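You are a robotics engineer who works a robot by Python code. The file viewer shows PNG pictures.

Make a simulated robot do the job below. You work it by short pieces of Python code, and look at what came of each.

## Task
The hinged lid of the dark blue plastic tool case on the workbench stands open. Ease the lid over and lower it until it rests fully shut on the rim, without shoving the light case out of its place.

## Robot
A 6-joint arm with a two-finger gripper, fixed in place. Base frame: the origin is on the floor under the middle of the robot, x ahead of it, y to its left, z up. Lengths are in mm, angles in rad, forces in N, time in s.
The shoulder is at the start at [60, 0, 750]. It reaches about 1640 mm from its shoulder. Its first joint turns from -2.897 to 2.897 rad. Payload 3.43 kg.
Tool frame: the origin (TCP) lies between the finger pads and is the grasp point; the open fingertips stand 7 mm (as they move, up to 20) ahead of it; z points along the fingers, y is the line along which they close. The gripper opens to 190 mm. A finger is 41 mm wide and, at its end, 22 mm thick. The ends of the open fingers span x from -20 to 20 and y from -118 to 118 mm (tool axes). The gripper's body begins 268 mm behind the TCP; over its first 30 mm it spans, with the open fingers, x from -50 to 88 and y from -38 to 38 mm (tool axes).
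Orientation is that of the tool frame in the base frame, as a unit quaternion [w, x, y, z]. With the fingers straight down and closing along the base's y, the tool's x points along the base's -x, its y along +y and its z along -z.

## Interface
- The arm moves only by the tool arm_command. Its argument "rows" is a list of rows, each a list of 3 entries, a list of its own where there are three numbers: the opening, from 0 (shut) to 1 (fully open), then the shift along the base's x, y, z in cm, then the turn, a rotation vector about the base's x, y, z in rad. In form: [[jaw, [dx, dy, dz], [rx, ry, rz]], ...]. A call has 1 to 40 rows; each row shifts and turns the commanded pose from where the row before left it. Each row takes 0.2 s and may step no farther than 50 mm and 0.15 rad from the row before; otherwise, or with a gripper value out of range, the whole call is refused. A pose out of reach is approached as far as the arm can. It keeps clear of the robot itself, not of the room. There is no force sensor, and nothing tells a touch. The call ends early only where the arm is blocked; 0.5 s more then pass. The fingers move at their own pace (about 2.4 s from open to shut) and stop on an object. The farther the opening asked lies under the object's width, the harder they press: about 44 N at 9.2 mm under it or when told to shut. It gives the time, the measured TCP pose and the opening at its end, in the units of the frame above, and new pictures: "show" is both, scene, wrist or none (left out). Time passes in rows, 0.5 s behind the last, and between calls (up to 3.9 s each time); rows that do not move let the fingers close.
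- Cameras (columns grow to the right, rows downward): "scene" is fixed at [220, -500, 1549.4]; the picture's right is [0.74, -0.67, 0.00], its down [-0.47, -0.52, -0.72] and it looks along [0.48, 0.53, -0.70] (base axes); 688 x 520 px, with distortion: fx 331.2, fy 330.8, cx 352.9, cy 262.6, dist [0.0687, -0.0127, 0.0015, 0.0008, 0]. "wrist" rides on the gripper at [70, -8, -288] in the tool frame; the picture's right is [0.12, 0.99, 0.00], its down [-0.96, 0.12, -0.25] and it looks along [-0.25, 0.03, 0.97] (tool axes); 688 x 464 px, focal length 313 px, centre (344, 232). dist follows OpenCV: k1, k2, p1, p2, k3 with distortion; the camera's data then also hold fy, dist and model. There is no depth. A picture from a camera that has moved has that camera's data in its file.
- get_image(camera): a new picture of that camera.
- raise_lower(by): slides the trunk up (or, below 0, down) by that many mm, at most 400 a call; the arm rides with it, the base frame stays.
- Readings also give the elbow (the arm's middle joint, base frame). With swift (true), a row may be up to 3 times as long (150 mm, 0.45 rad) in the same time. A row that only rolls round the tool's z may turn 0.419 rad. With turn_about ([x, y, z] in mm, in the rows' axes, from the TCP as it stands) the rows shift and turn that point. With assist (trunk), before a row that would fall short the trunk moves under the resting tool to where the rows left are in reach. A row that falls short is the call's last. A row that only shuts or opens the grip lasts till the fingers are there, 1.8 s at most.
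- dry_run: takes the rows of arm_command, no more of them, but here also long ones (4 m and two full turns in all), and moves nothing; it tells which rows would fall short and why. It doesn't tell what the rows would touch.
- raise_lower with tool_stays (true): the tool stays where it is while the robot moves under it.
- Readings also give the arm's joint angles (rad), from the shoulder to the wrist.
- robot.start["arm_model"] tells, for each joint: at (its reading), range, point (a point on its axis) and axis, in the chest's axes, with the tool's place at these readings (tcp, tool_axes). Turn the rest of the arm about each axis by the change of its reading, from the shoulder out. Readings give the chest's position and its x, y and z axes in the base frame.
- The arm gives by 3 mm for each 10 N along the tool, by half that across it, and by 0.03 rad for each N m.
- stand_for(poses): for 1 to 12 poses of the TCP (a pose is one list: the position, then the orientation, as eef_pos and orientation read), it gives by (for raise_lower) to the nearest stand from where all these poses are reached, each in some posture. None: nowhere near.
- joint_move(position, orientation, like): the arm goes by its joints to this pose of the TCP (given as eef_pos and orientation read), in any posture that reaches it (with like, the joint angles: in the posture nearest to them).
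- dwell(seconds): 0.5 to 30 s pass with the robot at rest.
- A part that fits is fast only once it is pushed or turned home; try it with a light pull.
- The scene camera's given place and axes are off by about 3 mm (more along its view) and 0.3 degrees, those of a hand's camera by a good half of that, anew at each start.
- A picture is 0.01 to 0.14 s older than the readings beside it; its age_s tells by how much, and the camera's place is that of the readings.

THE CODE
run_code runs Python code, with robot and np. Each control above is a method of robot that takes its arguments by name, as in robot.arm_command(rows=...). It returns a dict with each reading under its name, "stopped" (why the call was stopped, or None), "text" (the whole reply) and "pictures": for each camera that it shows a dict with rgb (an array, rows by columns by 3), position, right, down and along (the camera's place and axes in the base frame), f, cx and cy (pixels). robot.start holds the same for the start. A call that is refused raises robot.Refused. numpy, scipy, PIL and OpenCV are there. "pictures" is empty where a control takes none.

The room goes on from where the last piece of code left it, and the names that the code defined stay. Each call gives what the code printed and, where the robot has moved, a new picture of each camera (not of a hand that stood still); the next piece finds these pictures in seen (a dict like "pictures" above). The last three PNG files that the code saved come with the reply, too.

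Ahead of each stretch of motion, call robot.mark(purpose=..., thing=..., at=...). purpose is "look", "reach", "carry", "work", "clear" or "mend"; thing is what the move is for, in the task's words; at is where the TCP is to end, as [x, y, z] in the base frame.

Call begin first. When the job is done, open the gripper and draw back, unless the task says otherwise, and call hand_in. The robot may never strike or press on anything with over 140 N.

Request:
begin()

```text
The code runs in /workdir/runs/start0.
time_s: 0.0
eef_pos: [505.7, -302.4, 1278.4]
orientation: [0.0, 0.0, 1.0, 0.0]
opening: 189.7
joint angles: [0.597, 0.051, 0.0, 1.129, 0.0, 1.963, -0.597]
elbow: [128.5, -48.4, 1452.7]
trunk travel left (down, up): [-125.0, 115.0]
chest position: [-0.1, -1.0, 749.8]
chest axes: [[1.0, 0.0, 0.0], [0.0, 1.0, 0.0], [0.0, 0.0, 1.0]]
at 0 s; pictures: scene, wrist
```

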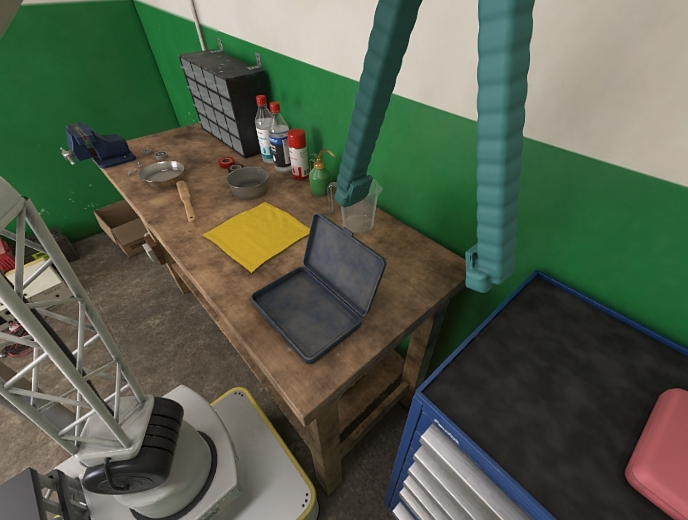

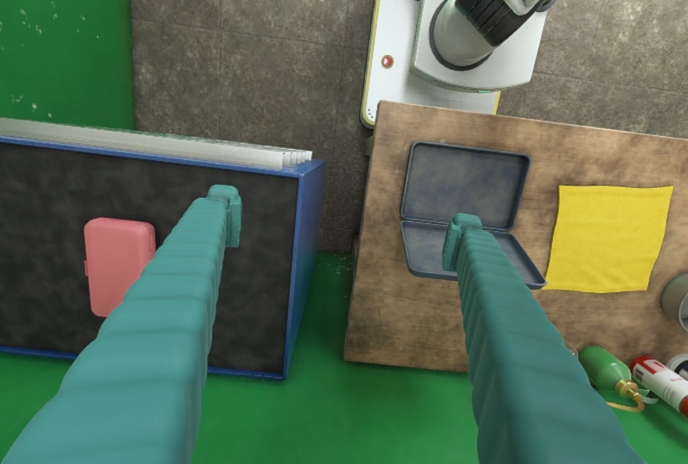

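```python
from PIL import Image
import cv2
s=robot.start
print(s.keys())
for k,v in s.items():
    if k not in('pictures',): print(k,v)
for n,p in s['pictures'].items():
    print(n,{k:v for k,v in p.items() if k!='rgb'})
def crop(p,box,sc,fn):
    im=Image.fromarray(np.asarray(p['rgb']).astype(np.uint8)).crop(box)
    im=im.resize((im.width*sc,im.height*sc),Image.BICUBIC); im.save(fn)
crop(s['pictures']['scene'],(235,190,405,380),6,'a.png')
crop(s['pictures']['wrist'],(385,125,565,305),6,'b.png')
```

```text
dict_keys(['stopped', 'text', 'time_s', 'eef_pos', 'orientation', 'opening', 'joint angles', 'elbow', 'trunk travel left (down, up)', 'chest position', 'chest axes', 'pictures', 'arm_model'])
stopped None
text time_s: 0.0
eef_pos: [505.7, -302.4, 1278.4]
orientation: [0.0, 0.0, 1.0, 0.0]
opening: 189.7
joint angles: [0.597, 0.051, 0.0, 1.129, 0.0, 1.963, -0.597]
elbow: [128.5, -48.4, 1452.7]
trunk travel left (down, up): [-125.0, 115.0]
chest position: [-0.1, -1.0, 749.8]
chest axes: [[1.0, 0.0, 0.0], [0.0, 1.0, 0.0], [0.0, 0.0, 1.0]]
time_s 0.0
eef_pos [505.7, -302.4, 1278.4]
orientation [0.0, 0.0, 1.0, 0.0]
opening 189.7
joint angles [0.597, 0.051, 0.0, 1.129, 0.0, 1.963, -0.597]
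elbow [128.5, -48.4, 1452.7]
trunk travel left (down, up) [-125.0, 115.0]
chest position [-0.1, -1.0, 749.8]
chest axes [[1.0, 0.0, 0.0], [0.0, 1.0, 0.0], [0.0, 0.0, 1.0]]
arm_model {'at': [0.59708, 0.05027, 0.0, 1.12853, 0.0, 1.9628, -0.5969], 'range': [[-2.86234, 2.86234], [-1.46608, 2.05949], [0.0, 0.0], [0.03491, 2.56563], [-2.86234, 2.86234], [-2.00713, 2.00713], [-3.00197, 3.00197]], 'point': [[60.0, 0.0, -214.3], [60.0, 0.0, 0.1], [68.8, -6.0, 212.1], [128.7, -46.6, 704.4], [238.9, -121.6, 811.0], [505.2, -302.6, 944.2], [505.2, -302.6, 874.2]], 'axis': [[0.0, 0.0, -1.0], [0.5622, 0.827, 0.0], [0.0, 0.0, 0.0], [0.5622, 0.827, 0.0], [0.7643, -0.5195, 0.382], [0.5622, 0.827, -0.0001], [0.0, -0.0001, -1.0]], 'slides': [False, False, False, False, False, False, False], 'tcp': [505.2, -302.7, 529.2], 'tool_axes': [[-1.0, 0.0, 0.0], [0.0, 1.0, -0.0001], [0.0, -0.0001, -1.0]]}
scene {'position': array([ 220. , -500. , 1549.4]), 'right': array([ 0.7393, -0.6734,  0.    ]), 'down': array([-0.4695, -0.5155, -0.7169]), 'along': array([ 0.4827,  0.53  , -0.6972]), 'f': 331.2, 'cx': 352.9, 'cy': 262.6, 'fy': 330.8, 'dist': array([ 0.0687, -0.0127,  0.0015,  0.0008,  0.    ]), 'model': 'radial', 'age_s': 0.102}
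wrist {'position': array([ 433.9, -310.6, 1566.4]), 'right': array([-1.199e-01,  9.928e-01, -4.000e-04]), 'down': array([0.9619, 0.1163, 0.2473]), 'along': array([ 0.2457,  0.0293, -0.9689]), 'f': 313.4, 'cx': 344.0, 'cy': 232.0, 'age_s': 0.027}
at 0 s; pictures: a.png, b.png
```

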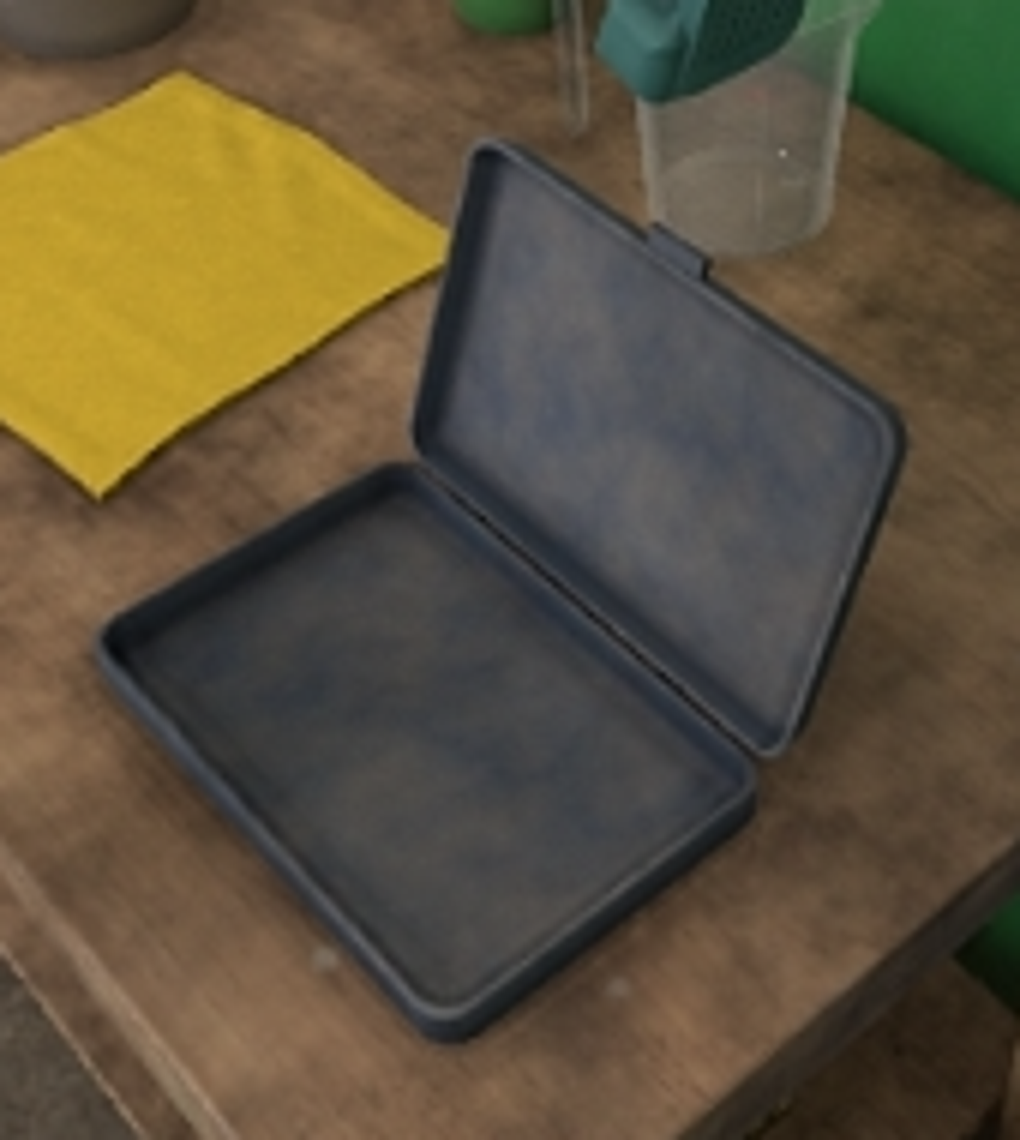

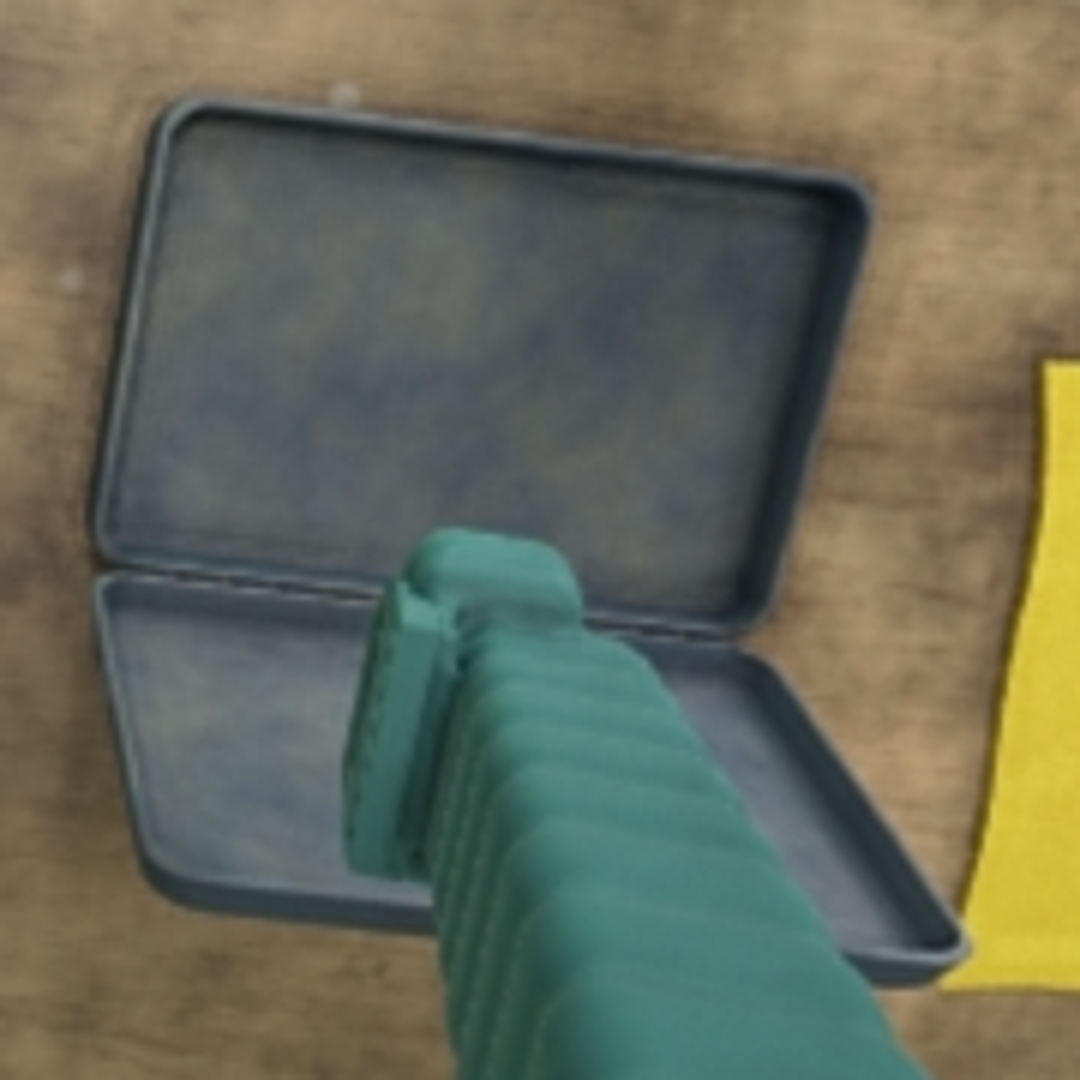

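```python
def ray(p,uv):
    u,v=uv
    if 'dist' in p:
        K=np.array([[p['f'],0,p['cx']],[0,p['fy'],p['cy']],[0,0,1]])
        x,y=cv2.undistortPoints(np.array([[[u,v]]],float),K,np.array(p['dist'],float))[0,0]
    else:
        x,y=(u-p['cx'])/p['f'],(v-p['cy'])/p['f']
    d=x*np.array(p['right'])+y*np.array(p['down'])+np.array(p['along'])
    return np.array(p['position'],float),d/np.linalg.norm(d)
def proj(p,P):
    P=np.atleast_2d(P)-np.array(p['position'])
    x=P@np.array(p['right']);y=P@np.array(p['down']);z=P@np.array(p['along'])
    x=x/z;y=y/z
    if 'dist' in p:
        k1,k2,p1,p2,k3=p['dist'];r2=x*x+y*y;f=1+k1*r2+k2*r2*r2+k3*r2**3
        x,y=x*f+2*p1*x*y+p2*(r2+2*x*x),y*f+p1*(r2+2*y*y)+2*p2*x*y
    return np.stack([p['f']*x+p['cx'],p.get('fy',p['f'])*y+p['cy']],1)
def tri(obs):
    A=np.zeros((3,3));b=np.zeros(3);R=[ray(p,uv) for p,uv in obs]
    for o,d in R:
        M=np.eye(3)-np.outer(d,d);A+=M;b+=M@o
    X=np.linalg.solve(A,b)
    return X,[round(float(np.linalg.norm(np.cross(X-o,d))),1) for o,d in R]
S0=s['pictures']['scene'];W0=s['pictures']['wrist']
sc=lambda x,y:(235+x/6-.5,190+y/6-.5)
wr=lambda x,y:(385+x/6-.5,125+y/6-.5)
pts={'FR':((438,1015),(175,108)),'FL':((103,645),(863,185)),'BR':((750,780),(103,550)),'BL':((395,466),(757,625)),
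'lidBR':((770,750),(103,580)),'lidTR':((893,418),(155,872)),'lidTL':((484,146),(960,947)),'spot1':((324,960),(344,95)),'spot2':((618,987),(71,280)),'cloth':((101,498),(1044,362))}
for k,(a,b) in pts.items():
    X,e=tri([(S0,sc(*a)),(W0,wr(*b))]);print(k,X.round(1),e)
```

```text
FR [ 396.  -171.5  915.2] [4.4, 4.4]
FL [394.6  63.4 910.1] [1.4, 1.4]
BR [ 547.9 -169.5  910.1] [4.5, 4.5]
BL [548.7  70.3 905.6] [3.2, 3.2]
lidBR [ 556.5 -170.8  923. ] [4.0, 4.0]
lidTR [ 608.9 -173.7 1070.1] [4.0, 4.0]
lidTL [ 609.9   65.5 1057.3] [2.1, 2.1]
spot1 [ 384.4 -109.8  889. ] [2.9, 2.9]
spot2 [ 457.5 -193.6  891. ] [3.3, 3.3]
cloth [444.5 156.2 891.2] [3.2, 3.2]
at 0 s; pictures: none, as the robot has not moved
```

```python
def cropim(p,box,sc_,gam=1.0):
    a=np.asarray(p['rgb']).astype(float)/255
    im=Image.fromarray((255*a**gam).astype(np.uint8)).crop(box)
    return im.resize((im.width*sc_,im.height*sc_),Image.LANCZOS)
def sheet(ims,fn):
    W=sum(i.width for i in ims);H=max(i.height for i in ims)
    o=Image.new('RGB',(W,H));x=0
    for i in ims:o.paste(i,(x,0));x+=i.width
    o.save(fn)
sheet([cropim(S0,(325,150,385,250),10,.7),cropim(S0,(455,210,525,310),10,.7)],'a.png')
sheet([cropim(W0,(185,170,255,270),10,.7),cropim(W0,(430,195,500,295),10,.7)],'b.png')
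sheet([cropim(W0,(70,205,170,325),8,.9)],'c.png')
for k,(a,b) in {'bench FR':((303,419),(380,101)),'bench BR':((466,262),(344,359)),'cab FL':((418,390),(300,175)),'cab BL':((538,271),(285,378))}.items():
    X,e=tri([(S0,a),(W0,b)]);print(k,X.round(1),e)
```

```text
bench FR [ 322.7 -247.8  878. ] [2.8, 2.8]
bench BR [ 866.6 -247.4  953.4] [16.1, 16.1]
cab FL [ 482.1 -383.6  986.2] [2.8, 2.8]
cab BL [ 930.6 -381.   971.9] [2.3, 2.3]
at 0 s; pictures: a.png, b.png, c.png
```

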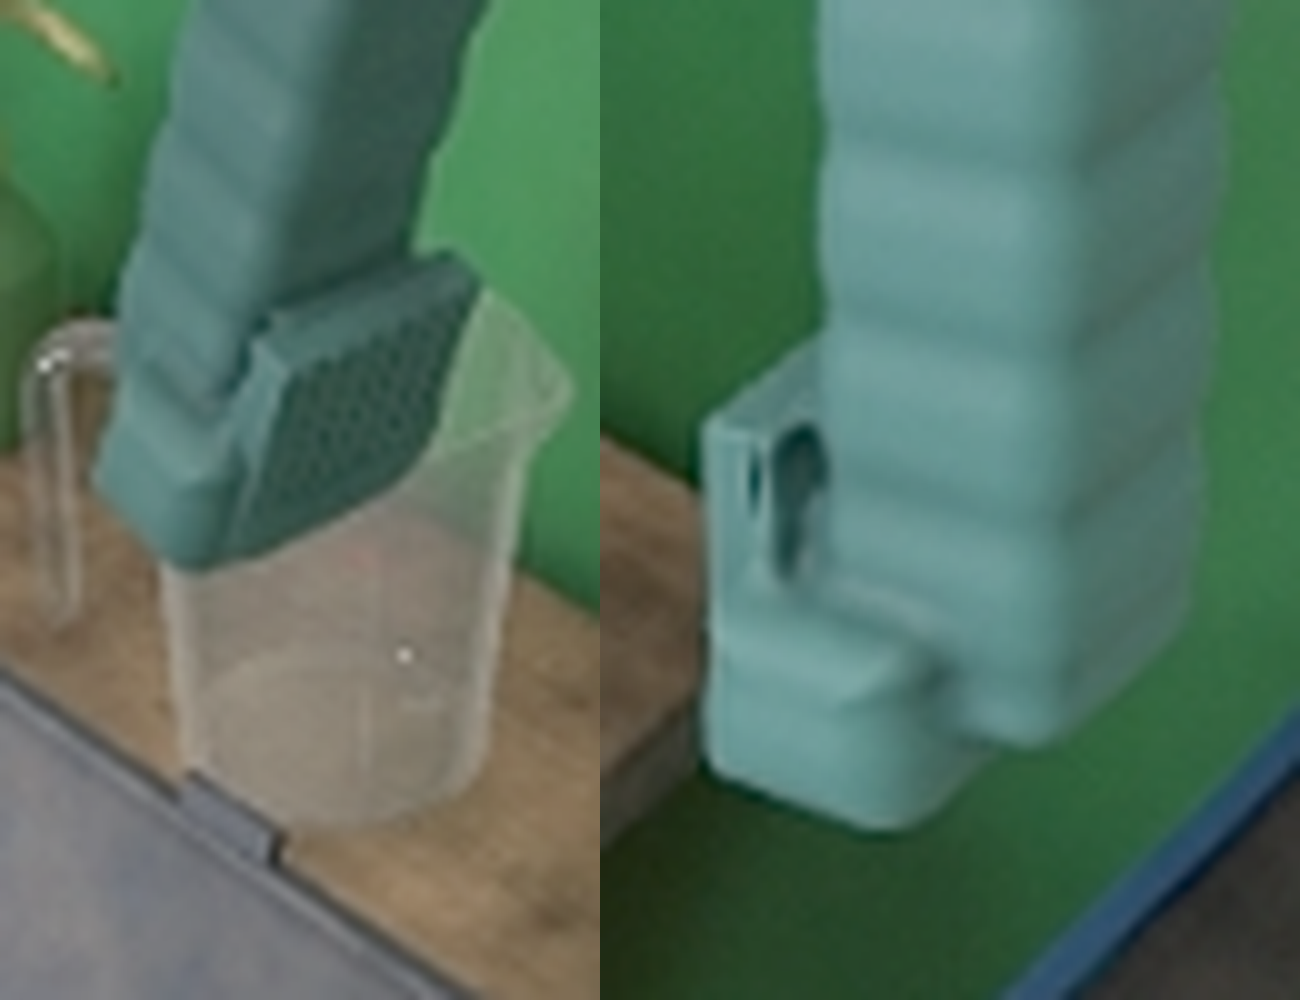

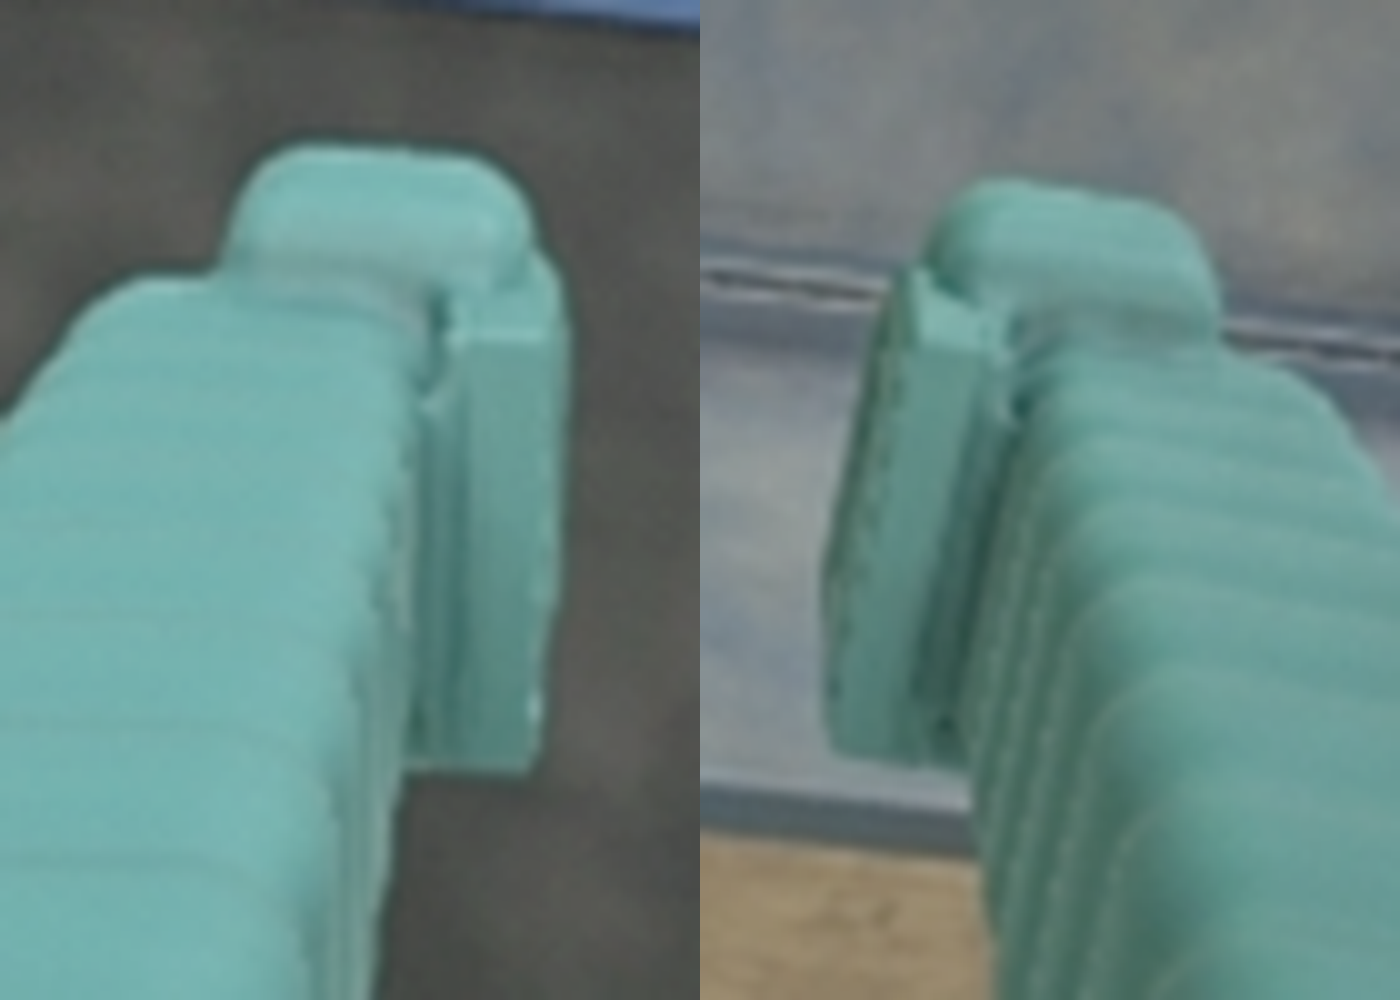

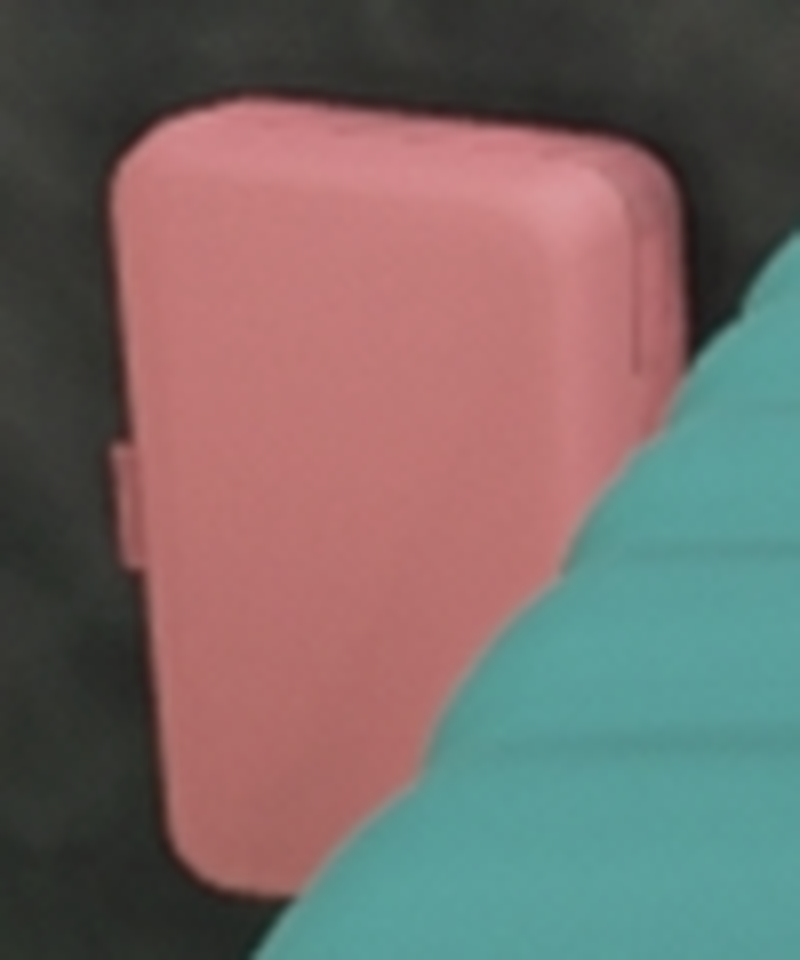

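```python
from scipy.spatial.transform import Rotation as Rot
def q2R(q): return Rot.from_quat([q[1],q[2],q[3],q[0]])
def R2q(R):
    x,y,z,w=R.as_quat();return [w,x,y,z]
R0=q2R([0,0,1,0])
def ori(phi,sgn=-1): return Rot.from_rotvec([0,-np.radians(phi),0])*Rot.from_rotvec([0,0,sgn*np.pi/2])*R0
def rows_from(p0,Ra,poses):
    rows=[];p=np.array(p0,float)
    for j,P,R in poses:
        rows.append([float(j),[float(v) for v in (np.array(P)-p)/10],[float(v) for v in (R*Ra.inv()).as_rotvec()]]);p=np.array(P,float);Ra=R
    return rows
for sgn in(-1,1):
  for pe in (35,45,55):
    poses=[(.3,[620,-52,1130],ori(0,sgn))]
    for th in np.linspace(110,0,12):
        t=np.radians(th);poses.append((.3,[552-170*np.cos(t),-52,915+170*np.sin(t)],ori(pe*(110-th)/110,sgn)))
    r=robot.dry_run(rows=rows_from(s['eef_pos'],R0,poses));print(sgn,pe,r['text'])
```

```text
-1 35 would fall short: row 13 (row 13: the arm would meet the robot's body; short by 9.0 mm and 0.017 rad; the last pose is in reach with the trunk moved by -100.0 mm; with assist the robot looks for a place from which the rows are in reach)
-1 45 would fall short: row 11, 12, 13 (row 11: the arm would meet the robot's body; short by 4.0 mm and 0.0 rad; the last pose is in reach with the trunk moved by -50.0 mm; with assist the robot looks for a place from which the rows are in reach)
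-1 55 would fall short: row 10, 11, 12, 13 (row 10: the arm would meet the robot's body; short by 5.0 mm and 0.017 rad; the last pose is in reach with the trunk moved by -100.0 mm; with assist the robot looks for a place from which the rows are in reach)
1 35 would fall short: row 13 (row 13: the arm would meet the robot's body; short by 9.0 mm and 0.017 rad; the last pose is in reach with the trunk moved by -100.0 mm; with assist the robot looks for a place from which the rows are in reach)
1 45 would fall short: row 11, 12, 13 (row 11: the arm would meet the robot's body; short by 4.0 mm and 0.0 rad; the last pose is in reach with the trunk moved by -50.0 mm; with assist the robot looks for a place from which the rows are in reach)
1 55 would fall short: row 10, 11, 12, 13 (row 10: the arm would meet the robot's body; short by 5.0 mm and 0.017 rad; the last pose is in reach with the trunk moved by -100.0 mm; with assist the robot looks for a place from which the rows are in reach)
at 0 s; pictures: scene, wrist
```

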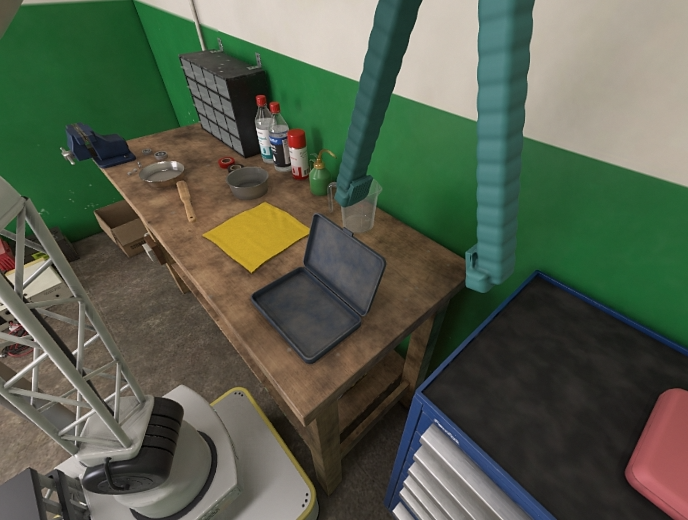

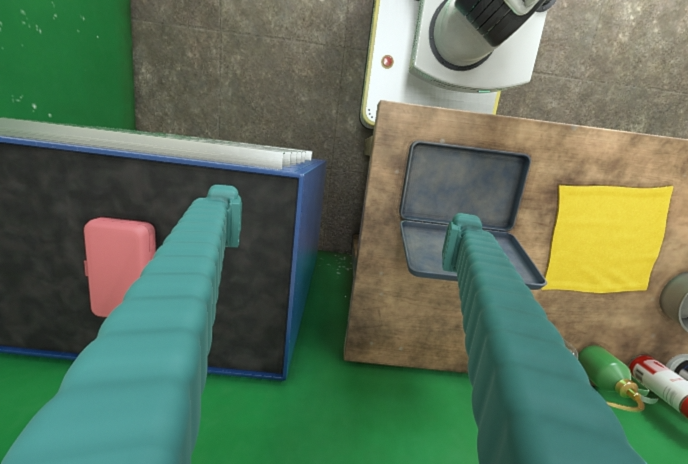

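```python
from scipy.optimize import least_squares
AM=s['arm_model'];at=np.array(AM['at']);PT=np.array(AM['point']);AX=np.array(AM['axis'])
def fk(q,cz=749.8):
    R=np.eye(3);t=np.zeros(3);pts=[]
    for i in range(7):
        pts.append(R@PT[i]+t)
        if np.linalg.norm(AX[i])<.5: continue
        Ri=Rot.from_rotvec(AX[i]/np.linalg.norm(AX[i])*(q[i]-at[i])).as_matrix()
        t=R@(PT[i]-Ri@PT[i])+t;R=R@Ri
    c=np.array([0,0,cz])
    return R@np.array(AM['tcp'])+t+c,R@np.array(AM['tool_axes']).T,np.array(pts)+c
def ik(P,R,q0,cz):
    def f(q):
        p,r,_=fk(q,cz);return np.r_[p-P,300*(Rot.from_matrix(r)*R.inv()).as_rotvec(),q[2]]
    o=least_squares(f,q0);return o.x
for cz in (750,650):
 for sgn in (-1,1):
  for pe in (30,40):
    q=at.copy();print('cz',cz,'sgn',sgn,'pe',pe);PS=[]
    for th in np.linspace(110,0,6):
        t=np.radians(th);P=np.array([552-170*np.cos(t),-52,915+170*np.sin(t)]);R=ori(pe*(110-th)/110,sgn)
        q=ik(P,R,q,cz);pp=fk(q,cz)[2];PS.append(list(P)+R2q(R))
        if th in(110,44,22,0):print('  ',th,q.round(2),'elbow',pp[3].round(),'wrist',pp[5].round())
    if cz==750: print(robot.stand_for(poses=[[float(v) for v in p] for p in PS])['text'])
```

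```text
cz 750 sgn -1 pe 30
   110.0 [ 0.09 -0.01  0.    1.61  0.    1.54  1.48] elbow [  99.   -4. 1458.] wrist [ 610.  -52. 1490.]
   44.0 [ 0.21 -0.45  0.    2.08  0.07  1.21  1.34] elbow [-201.   56. 1407.] wrist [ 302.  -52. 1428.]
   22.0 [ 0.3  -0.57  0.    2.26  0.14  1.05  1.22] elbow [-265.  102. 1372.] wrist [ 226.  -52. 1358.]
   0.0 [ 0.43 -0.64 -0.    2.44  0.27  0.87  1.02] elbow [-289.  159. 1347.] wrist [ 175.  -52. 1274.]
by: 0.0
cz 750 sgn -1 pe 40
   110.0 [ 0.09 -0.01  0.    1.61  0.    1.54  1.48] elbow [  99.   -4. 1458.] wrist [ 610.  -52. 1490.]
   44.0 [ 0.25 -0.51  0.    2.13  0.11  1.12  1.29] elbow [-237.   77. 1390.] wrist [ 261.  -52. 1412.]
   22.0 [ 0.43 -0.65  0.    2.34  0.27  0.95  1.04] elbow [-294.  161. 1343.] wrist [ 175.  -52. 1331.]
   0.0 [ 0.75 -0.72 -0.    2.54  0.61  0.87  0.52] elbow [-255.  296. 1312.] wrist [ 115.  -52. 1233.]
by: None
cz 750 sgn 1 pe 30
   110.0 [ 0.09 -0.01  0.    1.61  0.    1.54 -1.66] elbow [  99.   -4. 1458.] wrist [ 610.  -52. 1490.]
   44.0 [ 0.21 -0.45  0.    2.08  0.07  1.21 -1.8 ] elbow [-201.   56. 1407.] wrist [ 301.  -52. 1428.]
   22.0 [ 0.3  -0.57  0.    2.26  0.14  1.05 -1.92] elbow [-265.  102. 1372.] wrist [ 226.  -52. 1358.]
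   0.0 [ 0.43 -0.64  0.    2.44  0.27  0.87 -2.12] elbow [-289.  159. 1346.] wrist [ 174.  -52. 1274.]
by: 0.0
cz 750 sgn 1 pe 40
   110.0 [ 0.09 -0.01  0.    1.61  0.    1.54 -1.66] elbow [  99.   -4. 1458.] wrist [ 610.  -52. 1490.]
   44.0 [ 0.25 -0.51  0.    2.13  0.11  1.12 -1.85] elbow [-237.   77. 1390.] wrist [ 261.  -52. 1412.]
   22.0 [ 0.43 -0.65  0.    2.34  0.27  0.95 -2.1 ] elbow [-294.  161. 1343.] wrist [ 174.  -52. 1331.]
   0.0 [ 0.76 -0.72  0.    2.54  0.61  0.87 -2.62] elbow [-255.  297. 1312.] wrist [ 115.  -52. 1233.]
by: None
cz 650 sgn -1 pe 30
   110.0 [ 0.09  0.01 -0.    1.39  0.    1.74  1.48] elbow [ 115.   -5. 1357.] wrist [ 610.  -52. 1490.]
   44.0 [ 0.21 -0.43  0.    1.87  0.07  1.4   1.36] elbow [-189.   54. 1312.] wrist [ 302.  -52. 1428.]
   22.0 [ 0.3  -0.56 -0.    2.06  0.13  1.24  1.25] elbow [-259.  100. 1276.] wrist [ 226.  -52. 1358.]
   0.0 [ 0.43 -0.65  0.    2.25  0.24  1.07  1.08] elbow [-293.  160. 1244.] wrist [ 175.  -52. 1274.]
cz 650 sgn -1 pe 40
   110.0 [ 0.09  0.01 -0.    1.39  0.    1.74  1.48] elbow [ 115.   -5. 1357.] wrist [ 610.  -52. 1490.]
   44.0 [ 0.25 -0.49 -0.    1.93  0.11  1.3   1.31] elbow [-224.   74. 1296.] wrist [ 261.  -52. 1412.]
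   22.0 [ 0.43 -0.64  0.    2.14  0.24  1.13  1.1 ] elbow [-288.  158. 1248.] wrist [ 175.  -52. 1331.]
   0.0 [ 0.75 -0.73 -0.    2.35  0.53  1.05  0.66] elbow [-259.  300. 1208.] wrist [ 115.  -52. 1233.]
cz 650 sgn 1 pe 30
   110.0 [ 0.09  0.01  0.    1.39  0.    1.74 -1.66] elbow [ 115.   -5. 1357.] wrist [ 610.  -52. 1490.]
   44.0 [ 0.21 -0.43 -0.    1.87  0.07  1.4  -1.78] elbow [-189.   54. 1312.] wrist [ 301.  -52. 1428.]
   22.0 [ 0.3  -0.56  0.    2.06  0.13  1.24 -1.89] elbow [-259.  100. 1275.] wrist [ 226.  -52. 1358.]
   0.0 [ 0.43 -0.65 -0.    2.25  0.24  1.07 -2.06] elbow [-293.  161. 1244.] wrist [ 174.  -52. 1274.]
cz 650 sgn 1 pe 40
   110.0 [ 0.09  0.01  0.    1.39  0.    1.74 -1.66] elbow [ 115.   -5. 1357.] wrist [ 610.  -52. 1490.]
   44.0 [ 0.25 -0.49 -0.    1.93  0.11  1.3  -1.83] elbow [-224.   74. 1296.] wrist [ 261.  -52. 1412.]
   22.0 [ 0.43 -0.64  0.    2.14  0.24  1.13 -2.04] elbow [-288.  158. 1248.] wrist [ 174.  -52. 1331.]
   0.0 [ 0.76 -0.73  0.    2.35  0.53  1.05 -2.48] elbow [-259.  300. 1208.] wrist [ 115.  -52. 1233.]
at 0 s; pictures: scene, wrist
```

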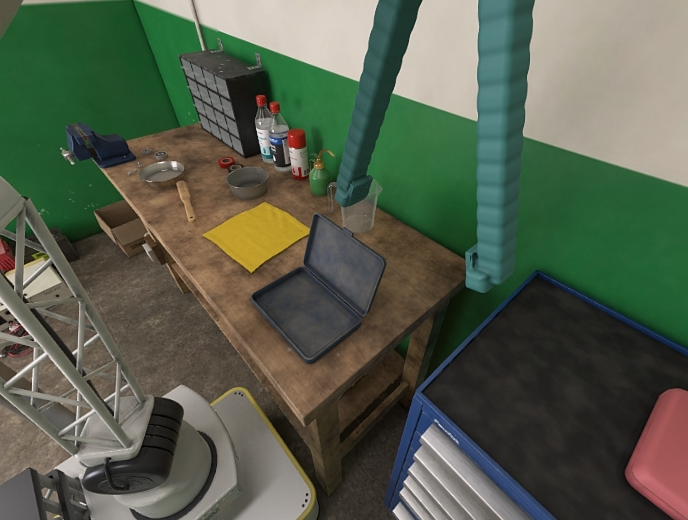

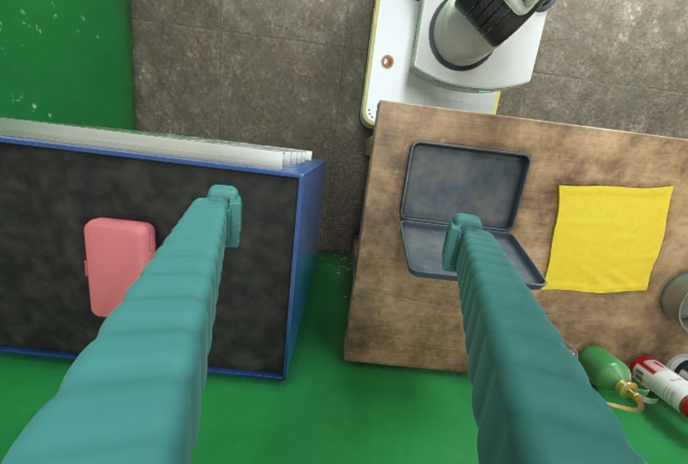

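```python
from scipy.spatial.transform import Slerp
SG=1
cmdP=np.array(s['eef_pos'],float);cmdR=R0;cmdJ=1.0
def go(poses,**kw):
    global cmdP,cmdR,cmdJ
    r=robot.arm_command(rows=rows_from(cmdP,cmdR,poses),**kw)
    cmdJ,cmdP,cmdR=poses[-1][0],np.array(poses[-1][1],float),poses[-1][2]
    print(r['text']);return r
tgt=np.array([636,-53,1140.]);Rt=ori(-15,SG)
sl=Slerp([0,1],Rot.concatenate([R0,Rt]));n=17;poses=[]
for i in range(1,n+1):
    u=i/n;e=u*u*(3-2*u);P=cmdP+(tgt-cmdP)*e;P[2]=cmdP[2]+(tgt[2]-cmdP[2])*e**1.6
    poses.append((1+(52/190-1)*min(1,u*1.3),P,sl(e)))
print(robot.dry_run(rows=rows_from(cmdP,cmdR,poses))['text'])
robot.mark(purpose='reach',thing='lid of the dark blue tool case',at=[float(v) for v in tgt])
r1=go(poses,show='both')
S1=r1['pictures']['scene'];W1=r1['pictures']['wrist']
```

```text
every row is in reach
time_s: 4.0
eef_pos: [636.0, -52.8, 1141.1]
orientation: [0.092, 0.702, -0.701, -0.092]
opening: 52.5
joint angles: [0.077, 0.19, 0.0, 1.265, -0.023, 1.944, -1.655]
elbow: [241.1, -13.5, 1436.2]
joints allow a turn about the tool's z of: [4.538, -1.222]
trunk travel left (down, up): [-125.0, 115.0]
chest position: [-0.1, -0.9, 749.8]
chest axes: [[1.0, 0.0, 0.0001], [0.0, 1.0, -0.0001], [-0.0001, 0.0001, 1.0]]
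at 4 s; pictures: scene, wrist
```

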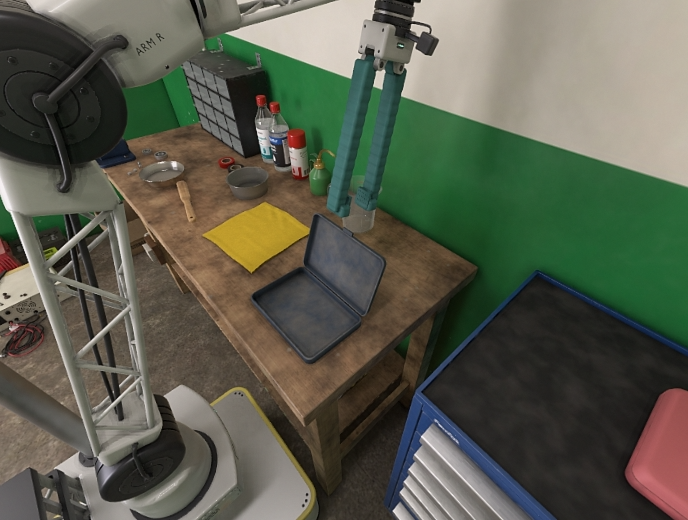

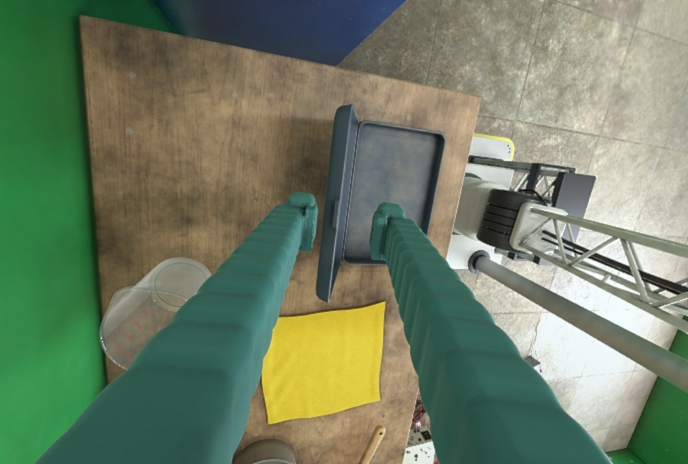

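```python
cropim(W1,(280,90,460,315),6,.75).save('a.png')
cropim(W1,(280,180,410,270),10,.65).save('b.png')
cropim(S1,(310,175,400,265),12,.7).save('c.png')
print({k:v for k,v in W1.items() if k!='rgb'})
```

```text
{'position': array([ 718.5, -123.5, 1416.8]), 'right': array([-0.9595, -0.1217,  0.2538]), 'down': array([-0.0509,  0.962 ,  0.2684]), 'along': array([-0.2768,  0.2446, -0.9293]), 'f': 313.4, 'cx': 344.0, 'cy': 232.0, 'age_s': 0.044}
at 4 s; pictures: a.png, b.png, c.png
```

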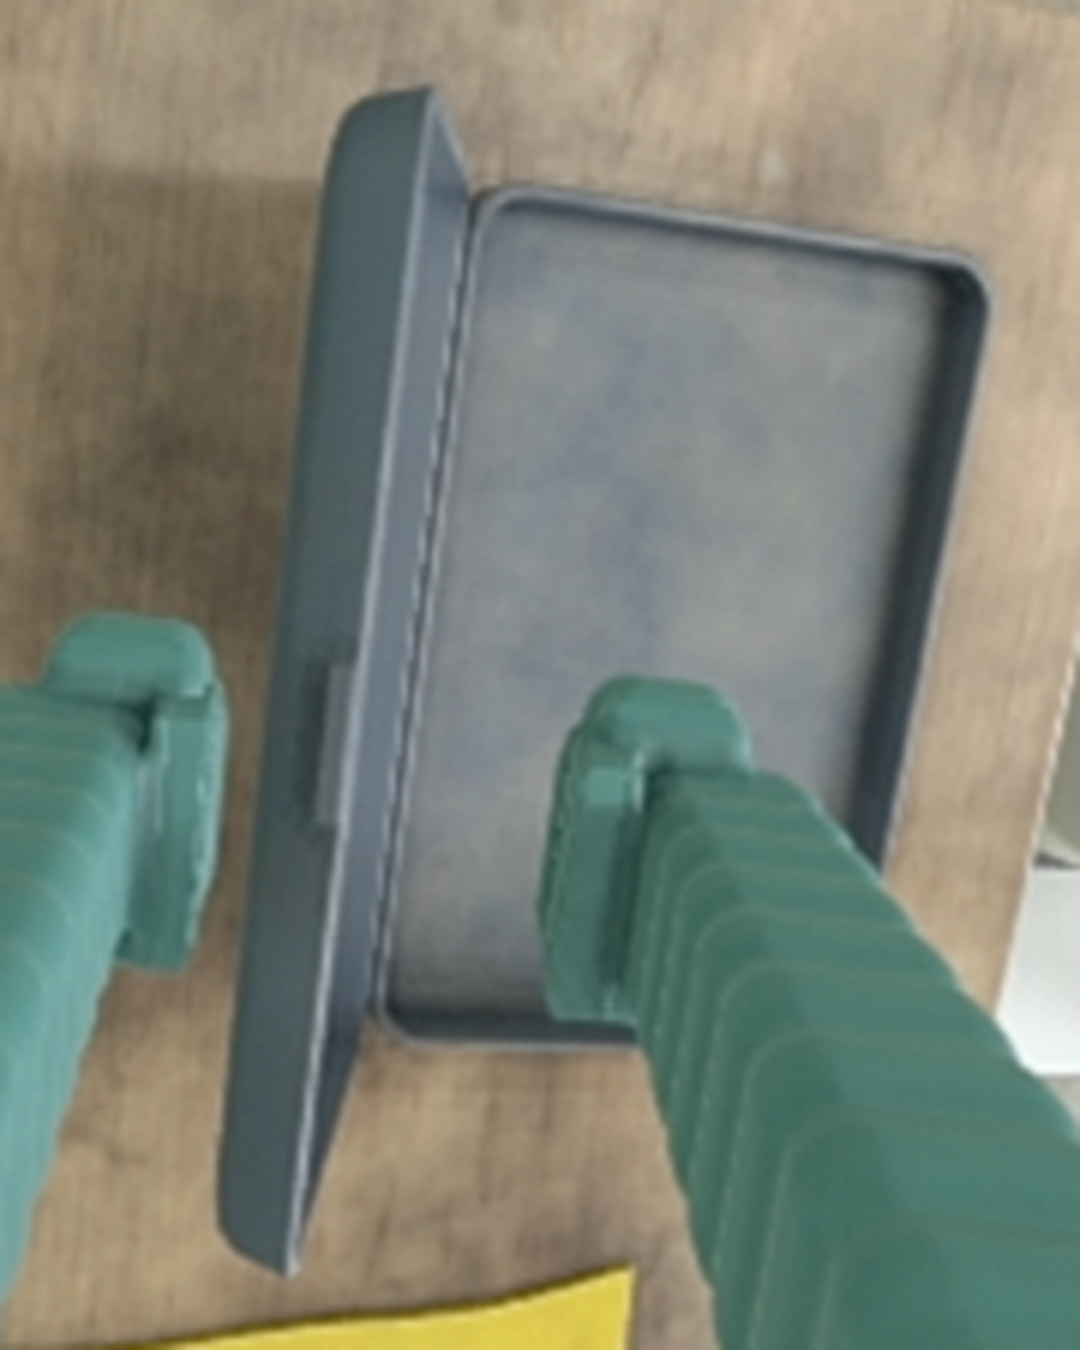

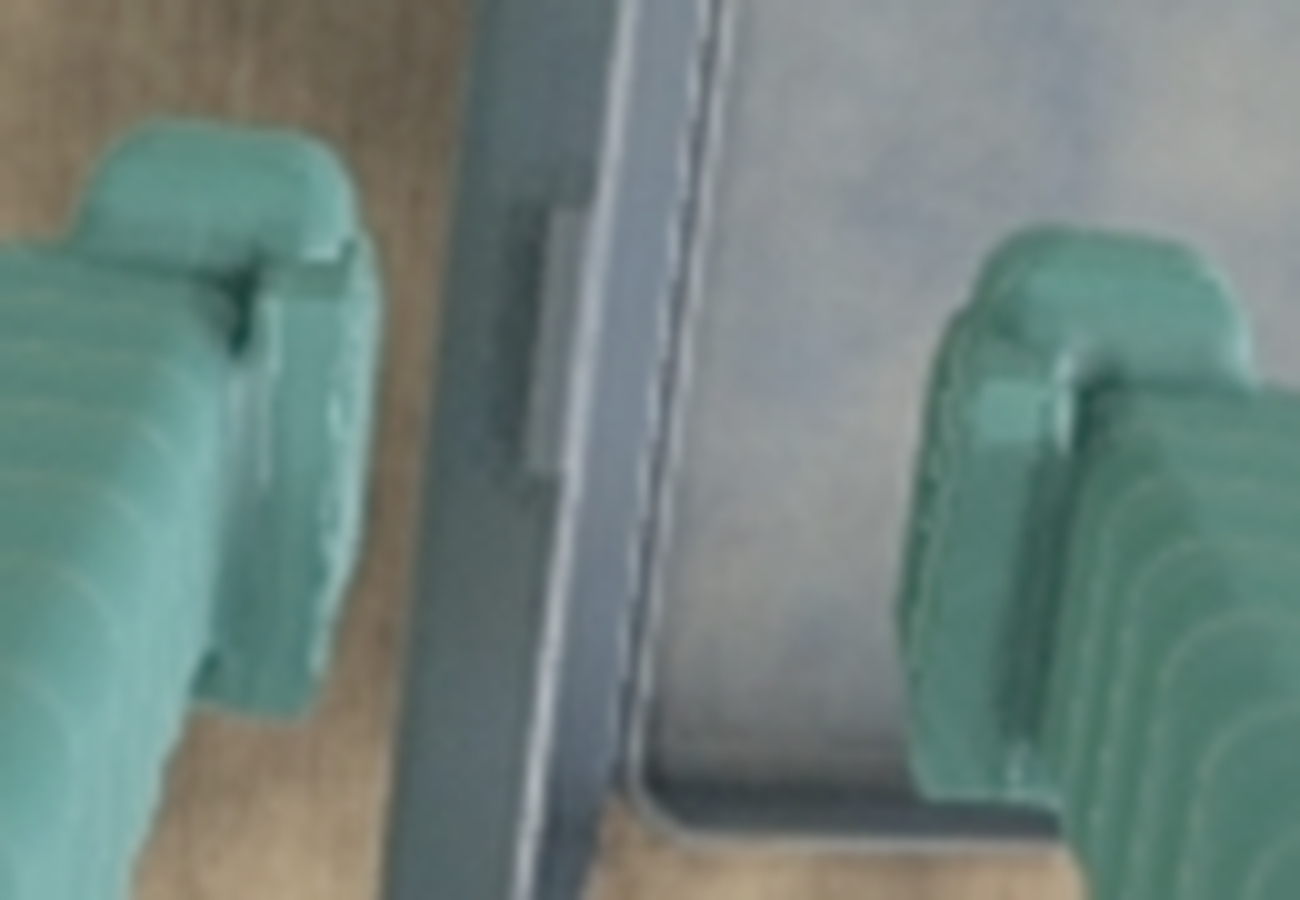

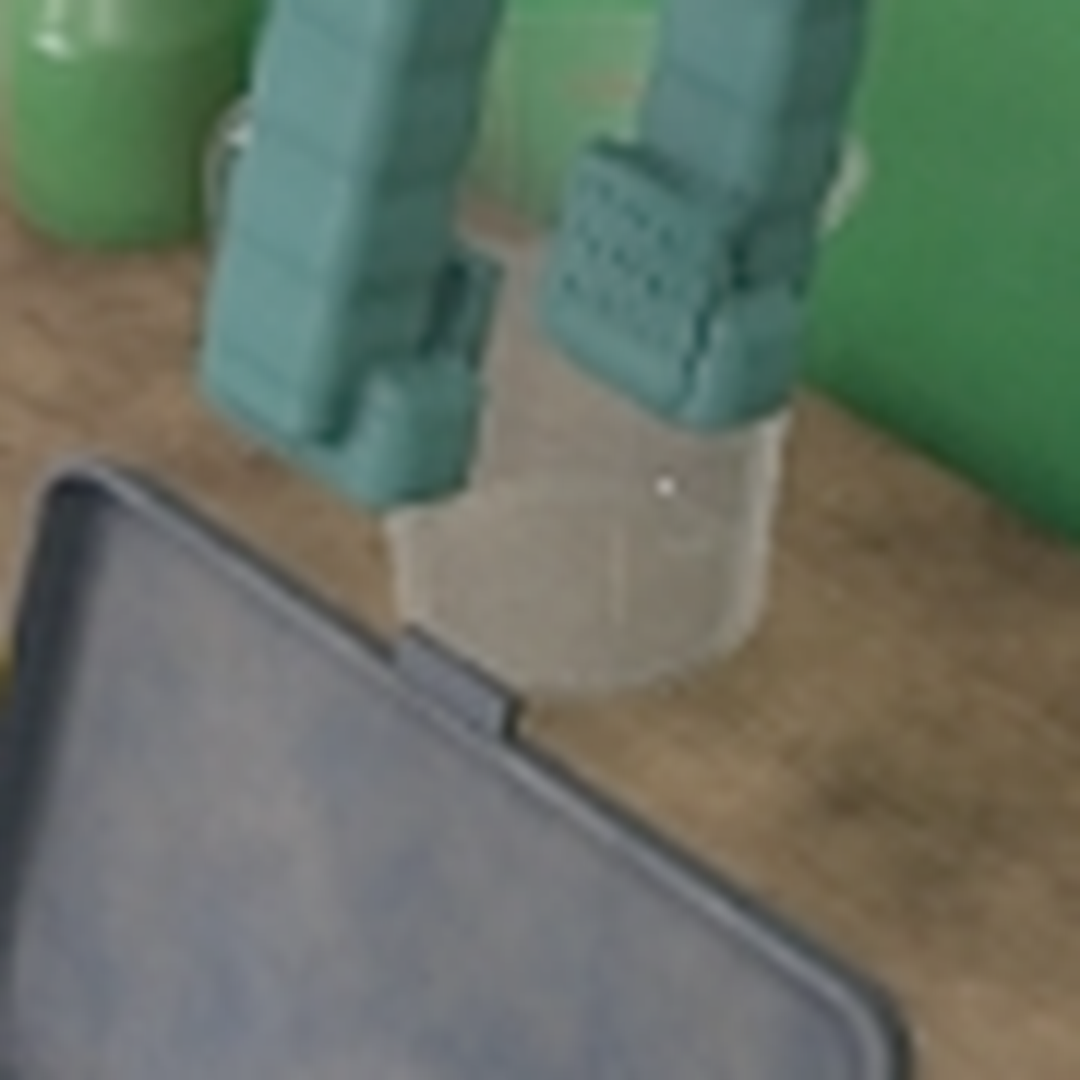

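```python
def topview(p,z,x0=300,x1=960,y0=-280,y1=420,res=1.5):
    xs=np.arange(x0,x1,res);ys=np.arange(y0,y1,res)
    X,Y=np.meshgrid(xs,ys);uv=proj(p,np.c_[X.ravel(),Y.ravel(),np.full(X.size,z)]).astype(np.float32)
    return cv2.remap(np.asarray(p['rgb']).astype(np.uint8),uv[:,0].reshape(X.shape),uv[:,1].reshape(X.shape),cv2.INTER_CUBIC)
TV=[topview(p,885) for p in (S1,W0,W1)]
sheet([Image.fromarray(t) for t in TV],'a.png')
```

```text
at 4 s; pictures: a.png
```

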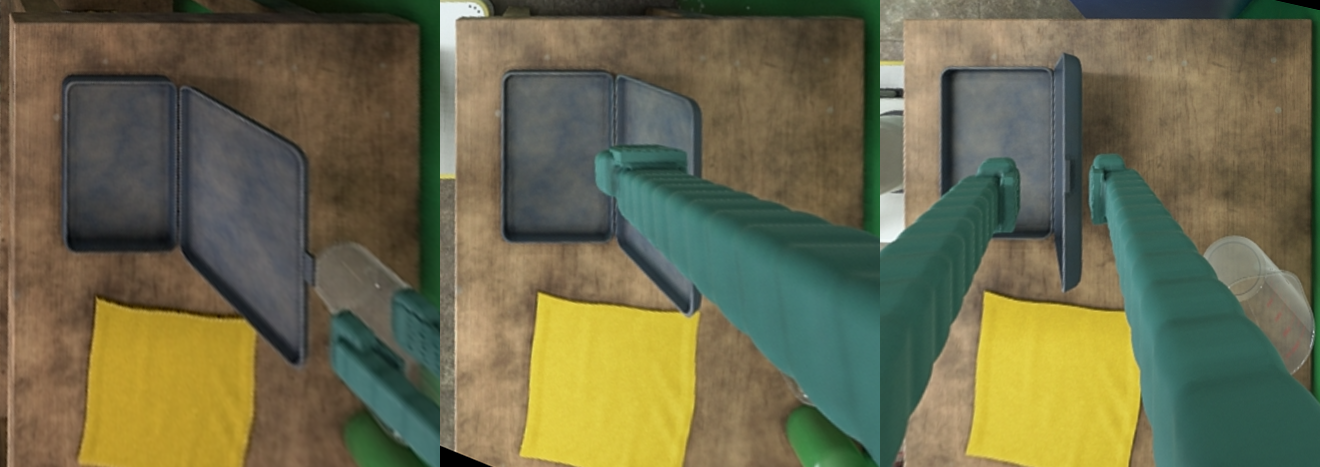

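```python
from scipy.ndimage import gaussian_filter, binary_erosion, map_coordinates
def woodmask(t):
    t=gaussian_filter(t.astype(float),(1,1,0));r,g,b=t[...,0],t[...,1],t[...,2]
    return (r>g*1.04)&(g>b*1.08)&(b>.35*r)&(r>40)
def match(pa,pb,z,half=18):
    x0,y0,res=300,-280,1.5
    A=topview(pa,z,y1=600);B=topview(pb,z,y1=600)
    mA=binary_erosion(woodmask(A),iterations=2);mB=binary_erosion(woodmask(B),iterations=2)
    def bp(t):
        g=np.log(t.astype(float).mean(2)+5);return (gaussian_filter(g,1.2)-gaussian_filter(g,6)).astype(np.float32)
    a,b=bp(A),bp(B);out=[];m=7
    for cy in range(half+m+14,A.shape[0]-half-m,14):
        for cx in range(half+m+14,A.shape[1]-half-m-20,14):
            if not mA[cy-half-3:cy+half+3,cx-half-3:cx+half+3].all() or not mB[cy-half-3:cy+half+3,cx-half-3:cx+half+3].all():continue
            c=cv2.matchTemplate(b[cy-half-m:cy+half+m+1,cx-half-m:cx+half+m+1],a[cy-half:cy+half+1,cx-half:cx+half+1],cv2.TM_CCOEFF_NORMED)
            j,i=np.unravel_index(c.argmax(),c.shape)
            if c.max()<.72 or min(i,j)==0 or max(i,j)==2*m:continue
            di=.5*(c[j,i-1]-c[j,i+1])/(c[j,i-1]-2*c[j,i]+c[j,i+1]);dj=.5*(c[j-1,i]-c[j+1,i])/(c[j-1,i]-2*c[j,i]+c[j+1,i])
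            Pa=[x0+cx*res,y0+cy*res,z];Pb=[x0+(cx+i+di-m)*res,y0+(cy+j+dj-m)*res,z]
            out.append((proj(pa,Pa)[0],proj(pb,Pb)[0],Pa,np.array(Pb)-Pa))
    return out
cams={'S0':S0,'S1':S1,'W0':W0,'W1':W1}
MM={}
for a,b in (('S0','W0'),('S1','W1'),('S0','W1'),('W0','W1')):
    MM[a,b]=match(cams[a],cams[b],890,half=14);d=np.array([m[3] for m in MM[a,b]]);print(a,b,len(d),d.mean(0).round(1),d.std(0).round(1))
def adj(p,c):
    B=np.array([p['right'],p['down'],p['along']],float).T
    U,_,Vt=np.linalg.svd(B);B=U@Vt
    B2=B@Rot.from_rotvec(np.radians(c[3:6])).as_matrix()
    q=dict(p);q['position']=np.array(p['position'])+B@c[:3];q['right'],q['down'],q['along']=B2.T;return q
def rays(p,uv):
    uv=np.asarray(uv,float)
    if 'dist' in p:
        K=np.array([[p['f'],0,p['cx']],[0,p['fy'],p['cy']],[0,0,1]]);xy=cv2.undistortPoints(uv[:,None],K,np.array(p['dist'],float))[:,0]
    else: xy=(uv-[p['cx'],p['cy']])/p['f']
    return xy[:,:1]*p['right']+xy[:,1:]*p['down']+p['along']
def onz(p,uv,z):
    d=rays(p,uv);o=np.array(p['position']);return o+d*((z-o[2])/d[:,2:])
def camset(x): return {k:adj(p,x[:6] if k[0]=='S' else x[6:12]) for k,p in cams.items()}
sig=np.r_[2,2,4,.25,.25,.25,1.2,1.2,2,.15,.15,.15]
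def res_table(x,C):
    r=[]
    for (a,b),m in MM.items():
        if len(m):r.append((onz(C[a],[k[0] for k in m],x[12])-onz(C[b],[k[1] for k in m],x[12]))[:,:2].ravel()/1.5)
    return np.concatenate(r)
def f(x): return np.r_[res_table(x,camset(x)),x[:12]/sig]
o=least_squares(f,np.r_[np.zeros(12),890],loss='soft_l1');print(o.x.round(2),np.std(o.fun[:-12])*1.5,np.sqrt(np.diag(np.linalg.inv(o.jac.T@o.jac))).round(2));xc=o.x
```

```text
S0 W0 187 [ 5.3 -6.3  0. ] [0.9 1.3 0. ]
code9:26: RuntimeWarning: Mean of empty slice.
  MM[a,b]=match(cams[a],cams[b],890,half=14);d=np.array([m[3] for m in MM[a,b]]);print(a,b,len(d),d.mean(0).round(1),d.std(0).round(1))
numpy/_core/_methods.py:144: RuntimeWarning: invalid value encountered in scalar divide
  ret = ret.dtype.type(ret / rcount)
numpy/_core/_methods.py:222: RuntimeWarning: Degrees of freedom <= 0 for slice
  ret = _var(a, axis=axis, dtype=dtype, out=out, ddof=ddof,
numpy/_core/_methods.py:180: RuntimeWarning: invalid value encountered in divide
  arrmean = um.true_divide(arrmean, div, out=arrmean,
numpy/_core/_methods.py:214: RuntimeWarning: invalid value encountered in scalar divide
  ret = ret.dtype.type(ret / rcount)
S1 W1 0 nan nan
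S0 W1 0 nan nan
W0 W1 0 nan nan
[ 5.0000e-02 -7.9000e-01 -3.5400e+00 -1.4000e-01  4.5000e-01 -1.5000e-01
  0.0000e+00 -1.1000e-01  1.0700e+00 -8.0000e-02  6.0000e-02 -1.0000e-02
  8.8372e+02] 0.19755063952070545 [1.35 2.13 3.28 0.1  0.13 0.11 1.12 1.17 2.14 0.13 0.14 0.13 7.63]
at 4 s; pictures: none, as the robot has not moved
```

```python
for a,b in (('S0','W0'),('S1','W1'),('S0','W1'),('W0','W1')):
    MM[a,b]=match(cams[a],cams[b],870,half=14);d=np.array([m[3] for m in MM[a,b]]);print(a,b,len(d),d.mean(0).round(1),d.std(0).round(1))
o=least_squares(f,np.r_[np.zeros(12),870],loss='soft_l1');np.set_printoptions(suppress=True);print(o.x.round(2),np.std(o.fun[:-12])*1.5,np.sqrt(np.diag(np.linalg.inv(o.jac.T@o.jac))).round(2));xc=o.x
```

```text
code10:3: RuntimeWarning: Mean of empty slice.
  MM[a,b]=match(cams[a],cams[b],870,half=14);d=np.array([m[3] for m in MM[a,b]]);print(a,b,len(d),d.mean(0).round(1),d.std(0).round(1))
S0 W0 0 nan nan
S1 W1 0 nan nan
S0 W1 0 nan nan
W0 W1 98 [ 5.3 -4.3  0. ] [0.8 0.8 0. ]
[  0.     0.     0.     0.     0.     0.    -0.13   2.41   1.49  -0.24
   0.15   0.14 879.41] 0.24687355143651812 [2.   2.   4.   0.25 0.25 0.25 1.14 1.54 2.7  0.06 0.09 0.21 3.63]
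at 4 s; pictures: none, as the robot has not moved
```

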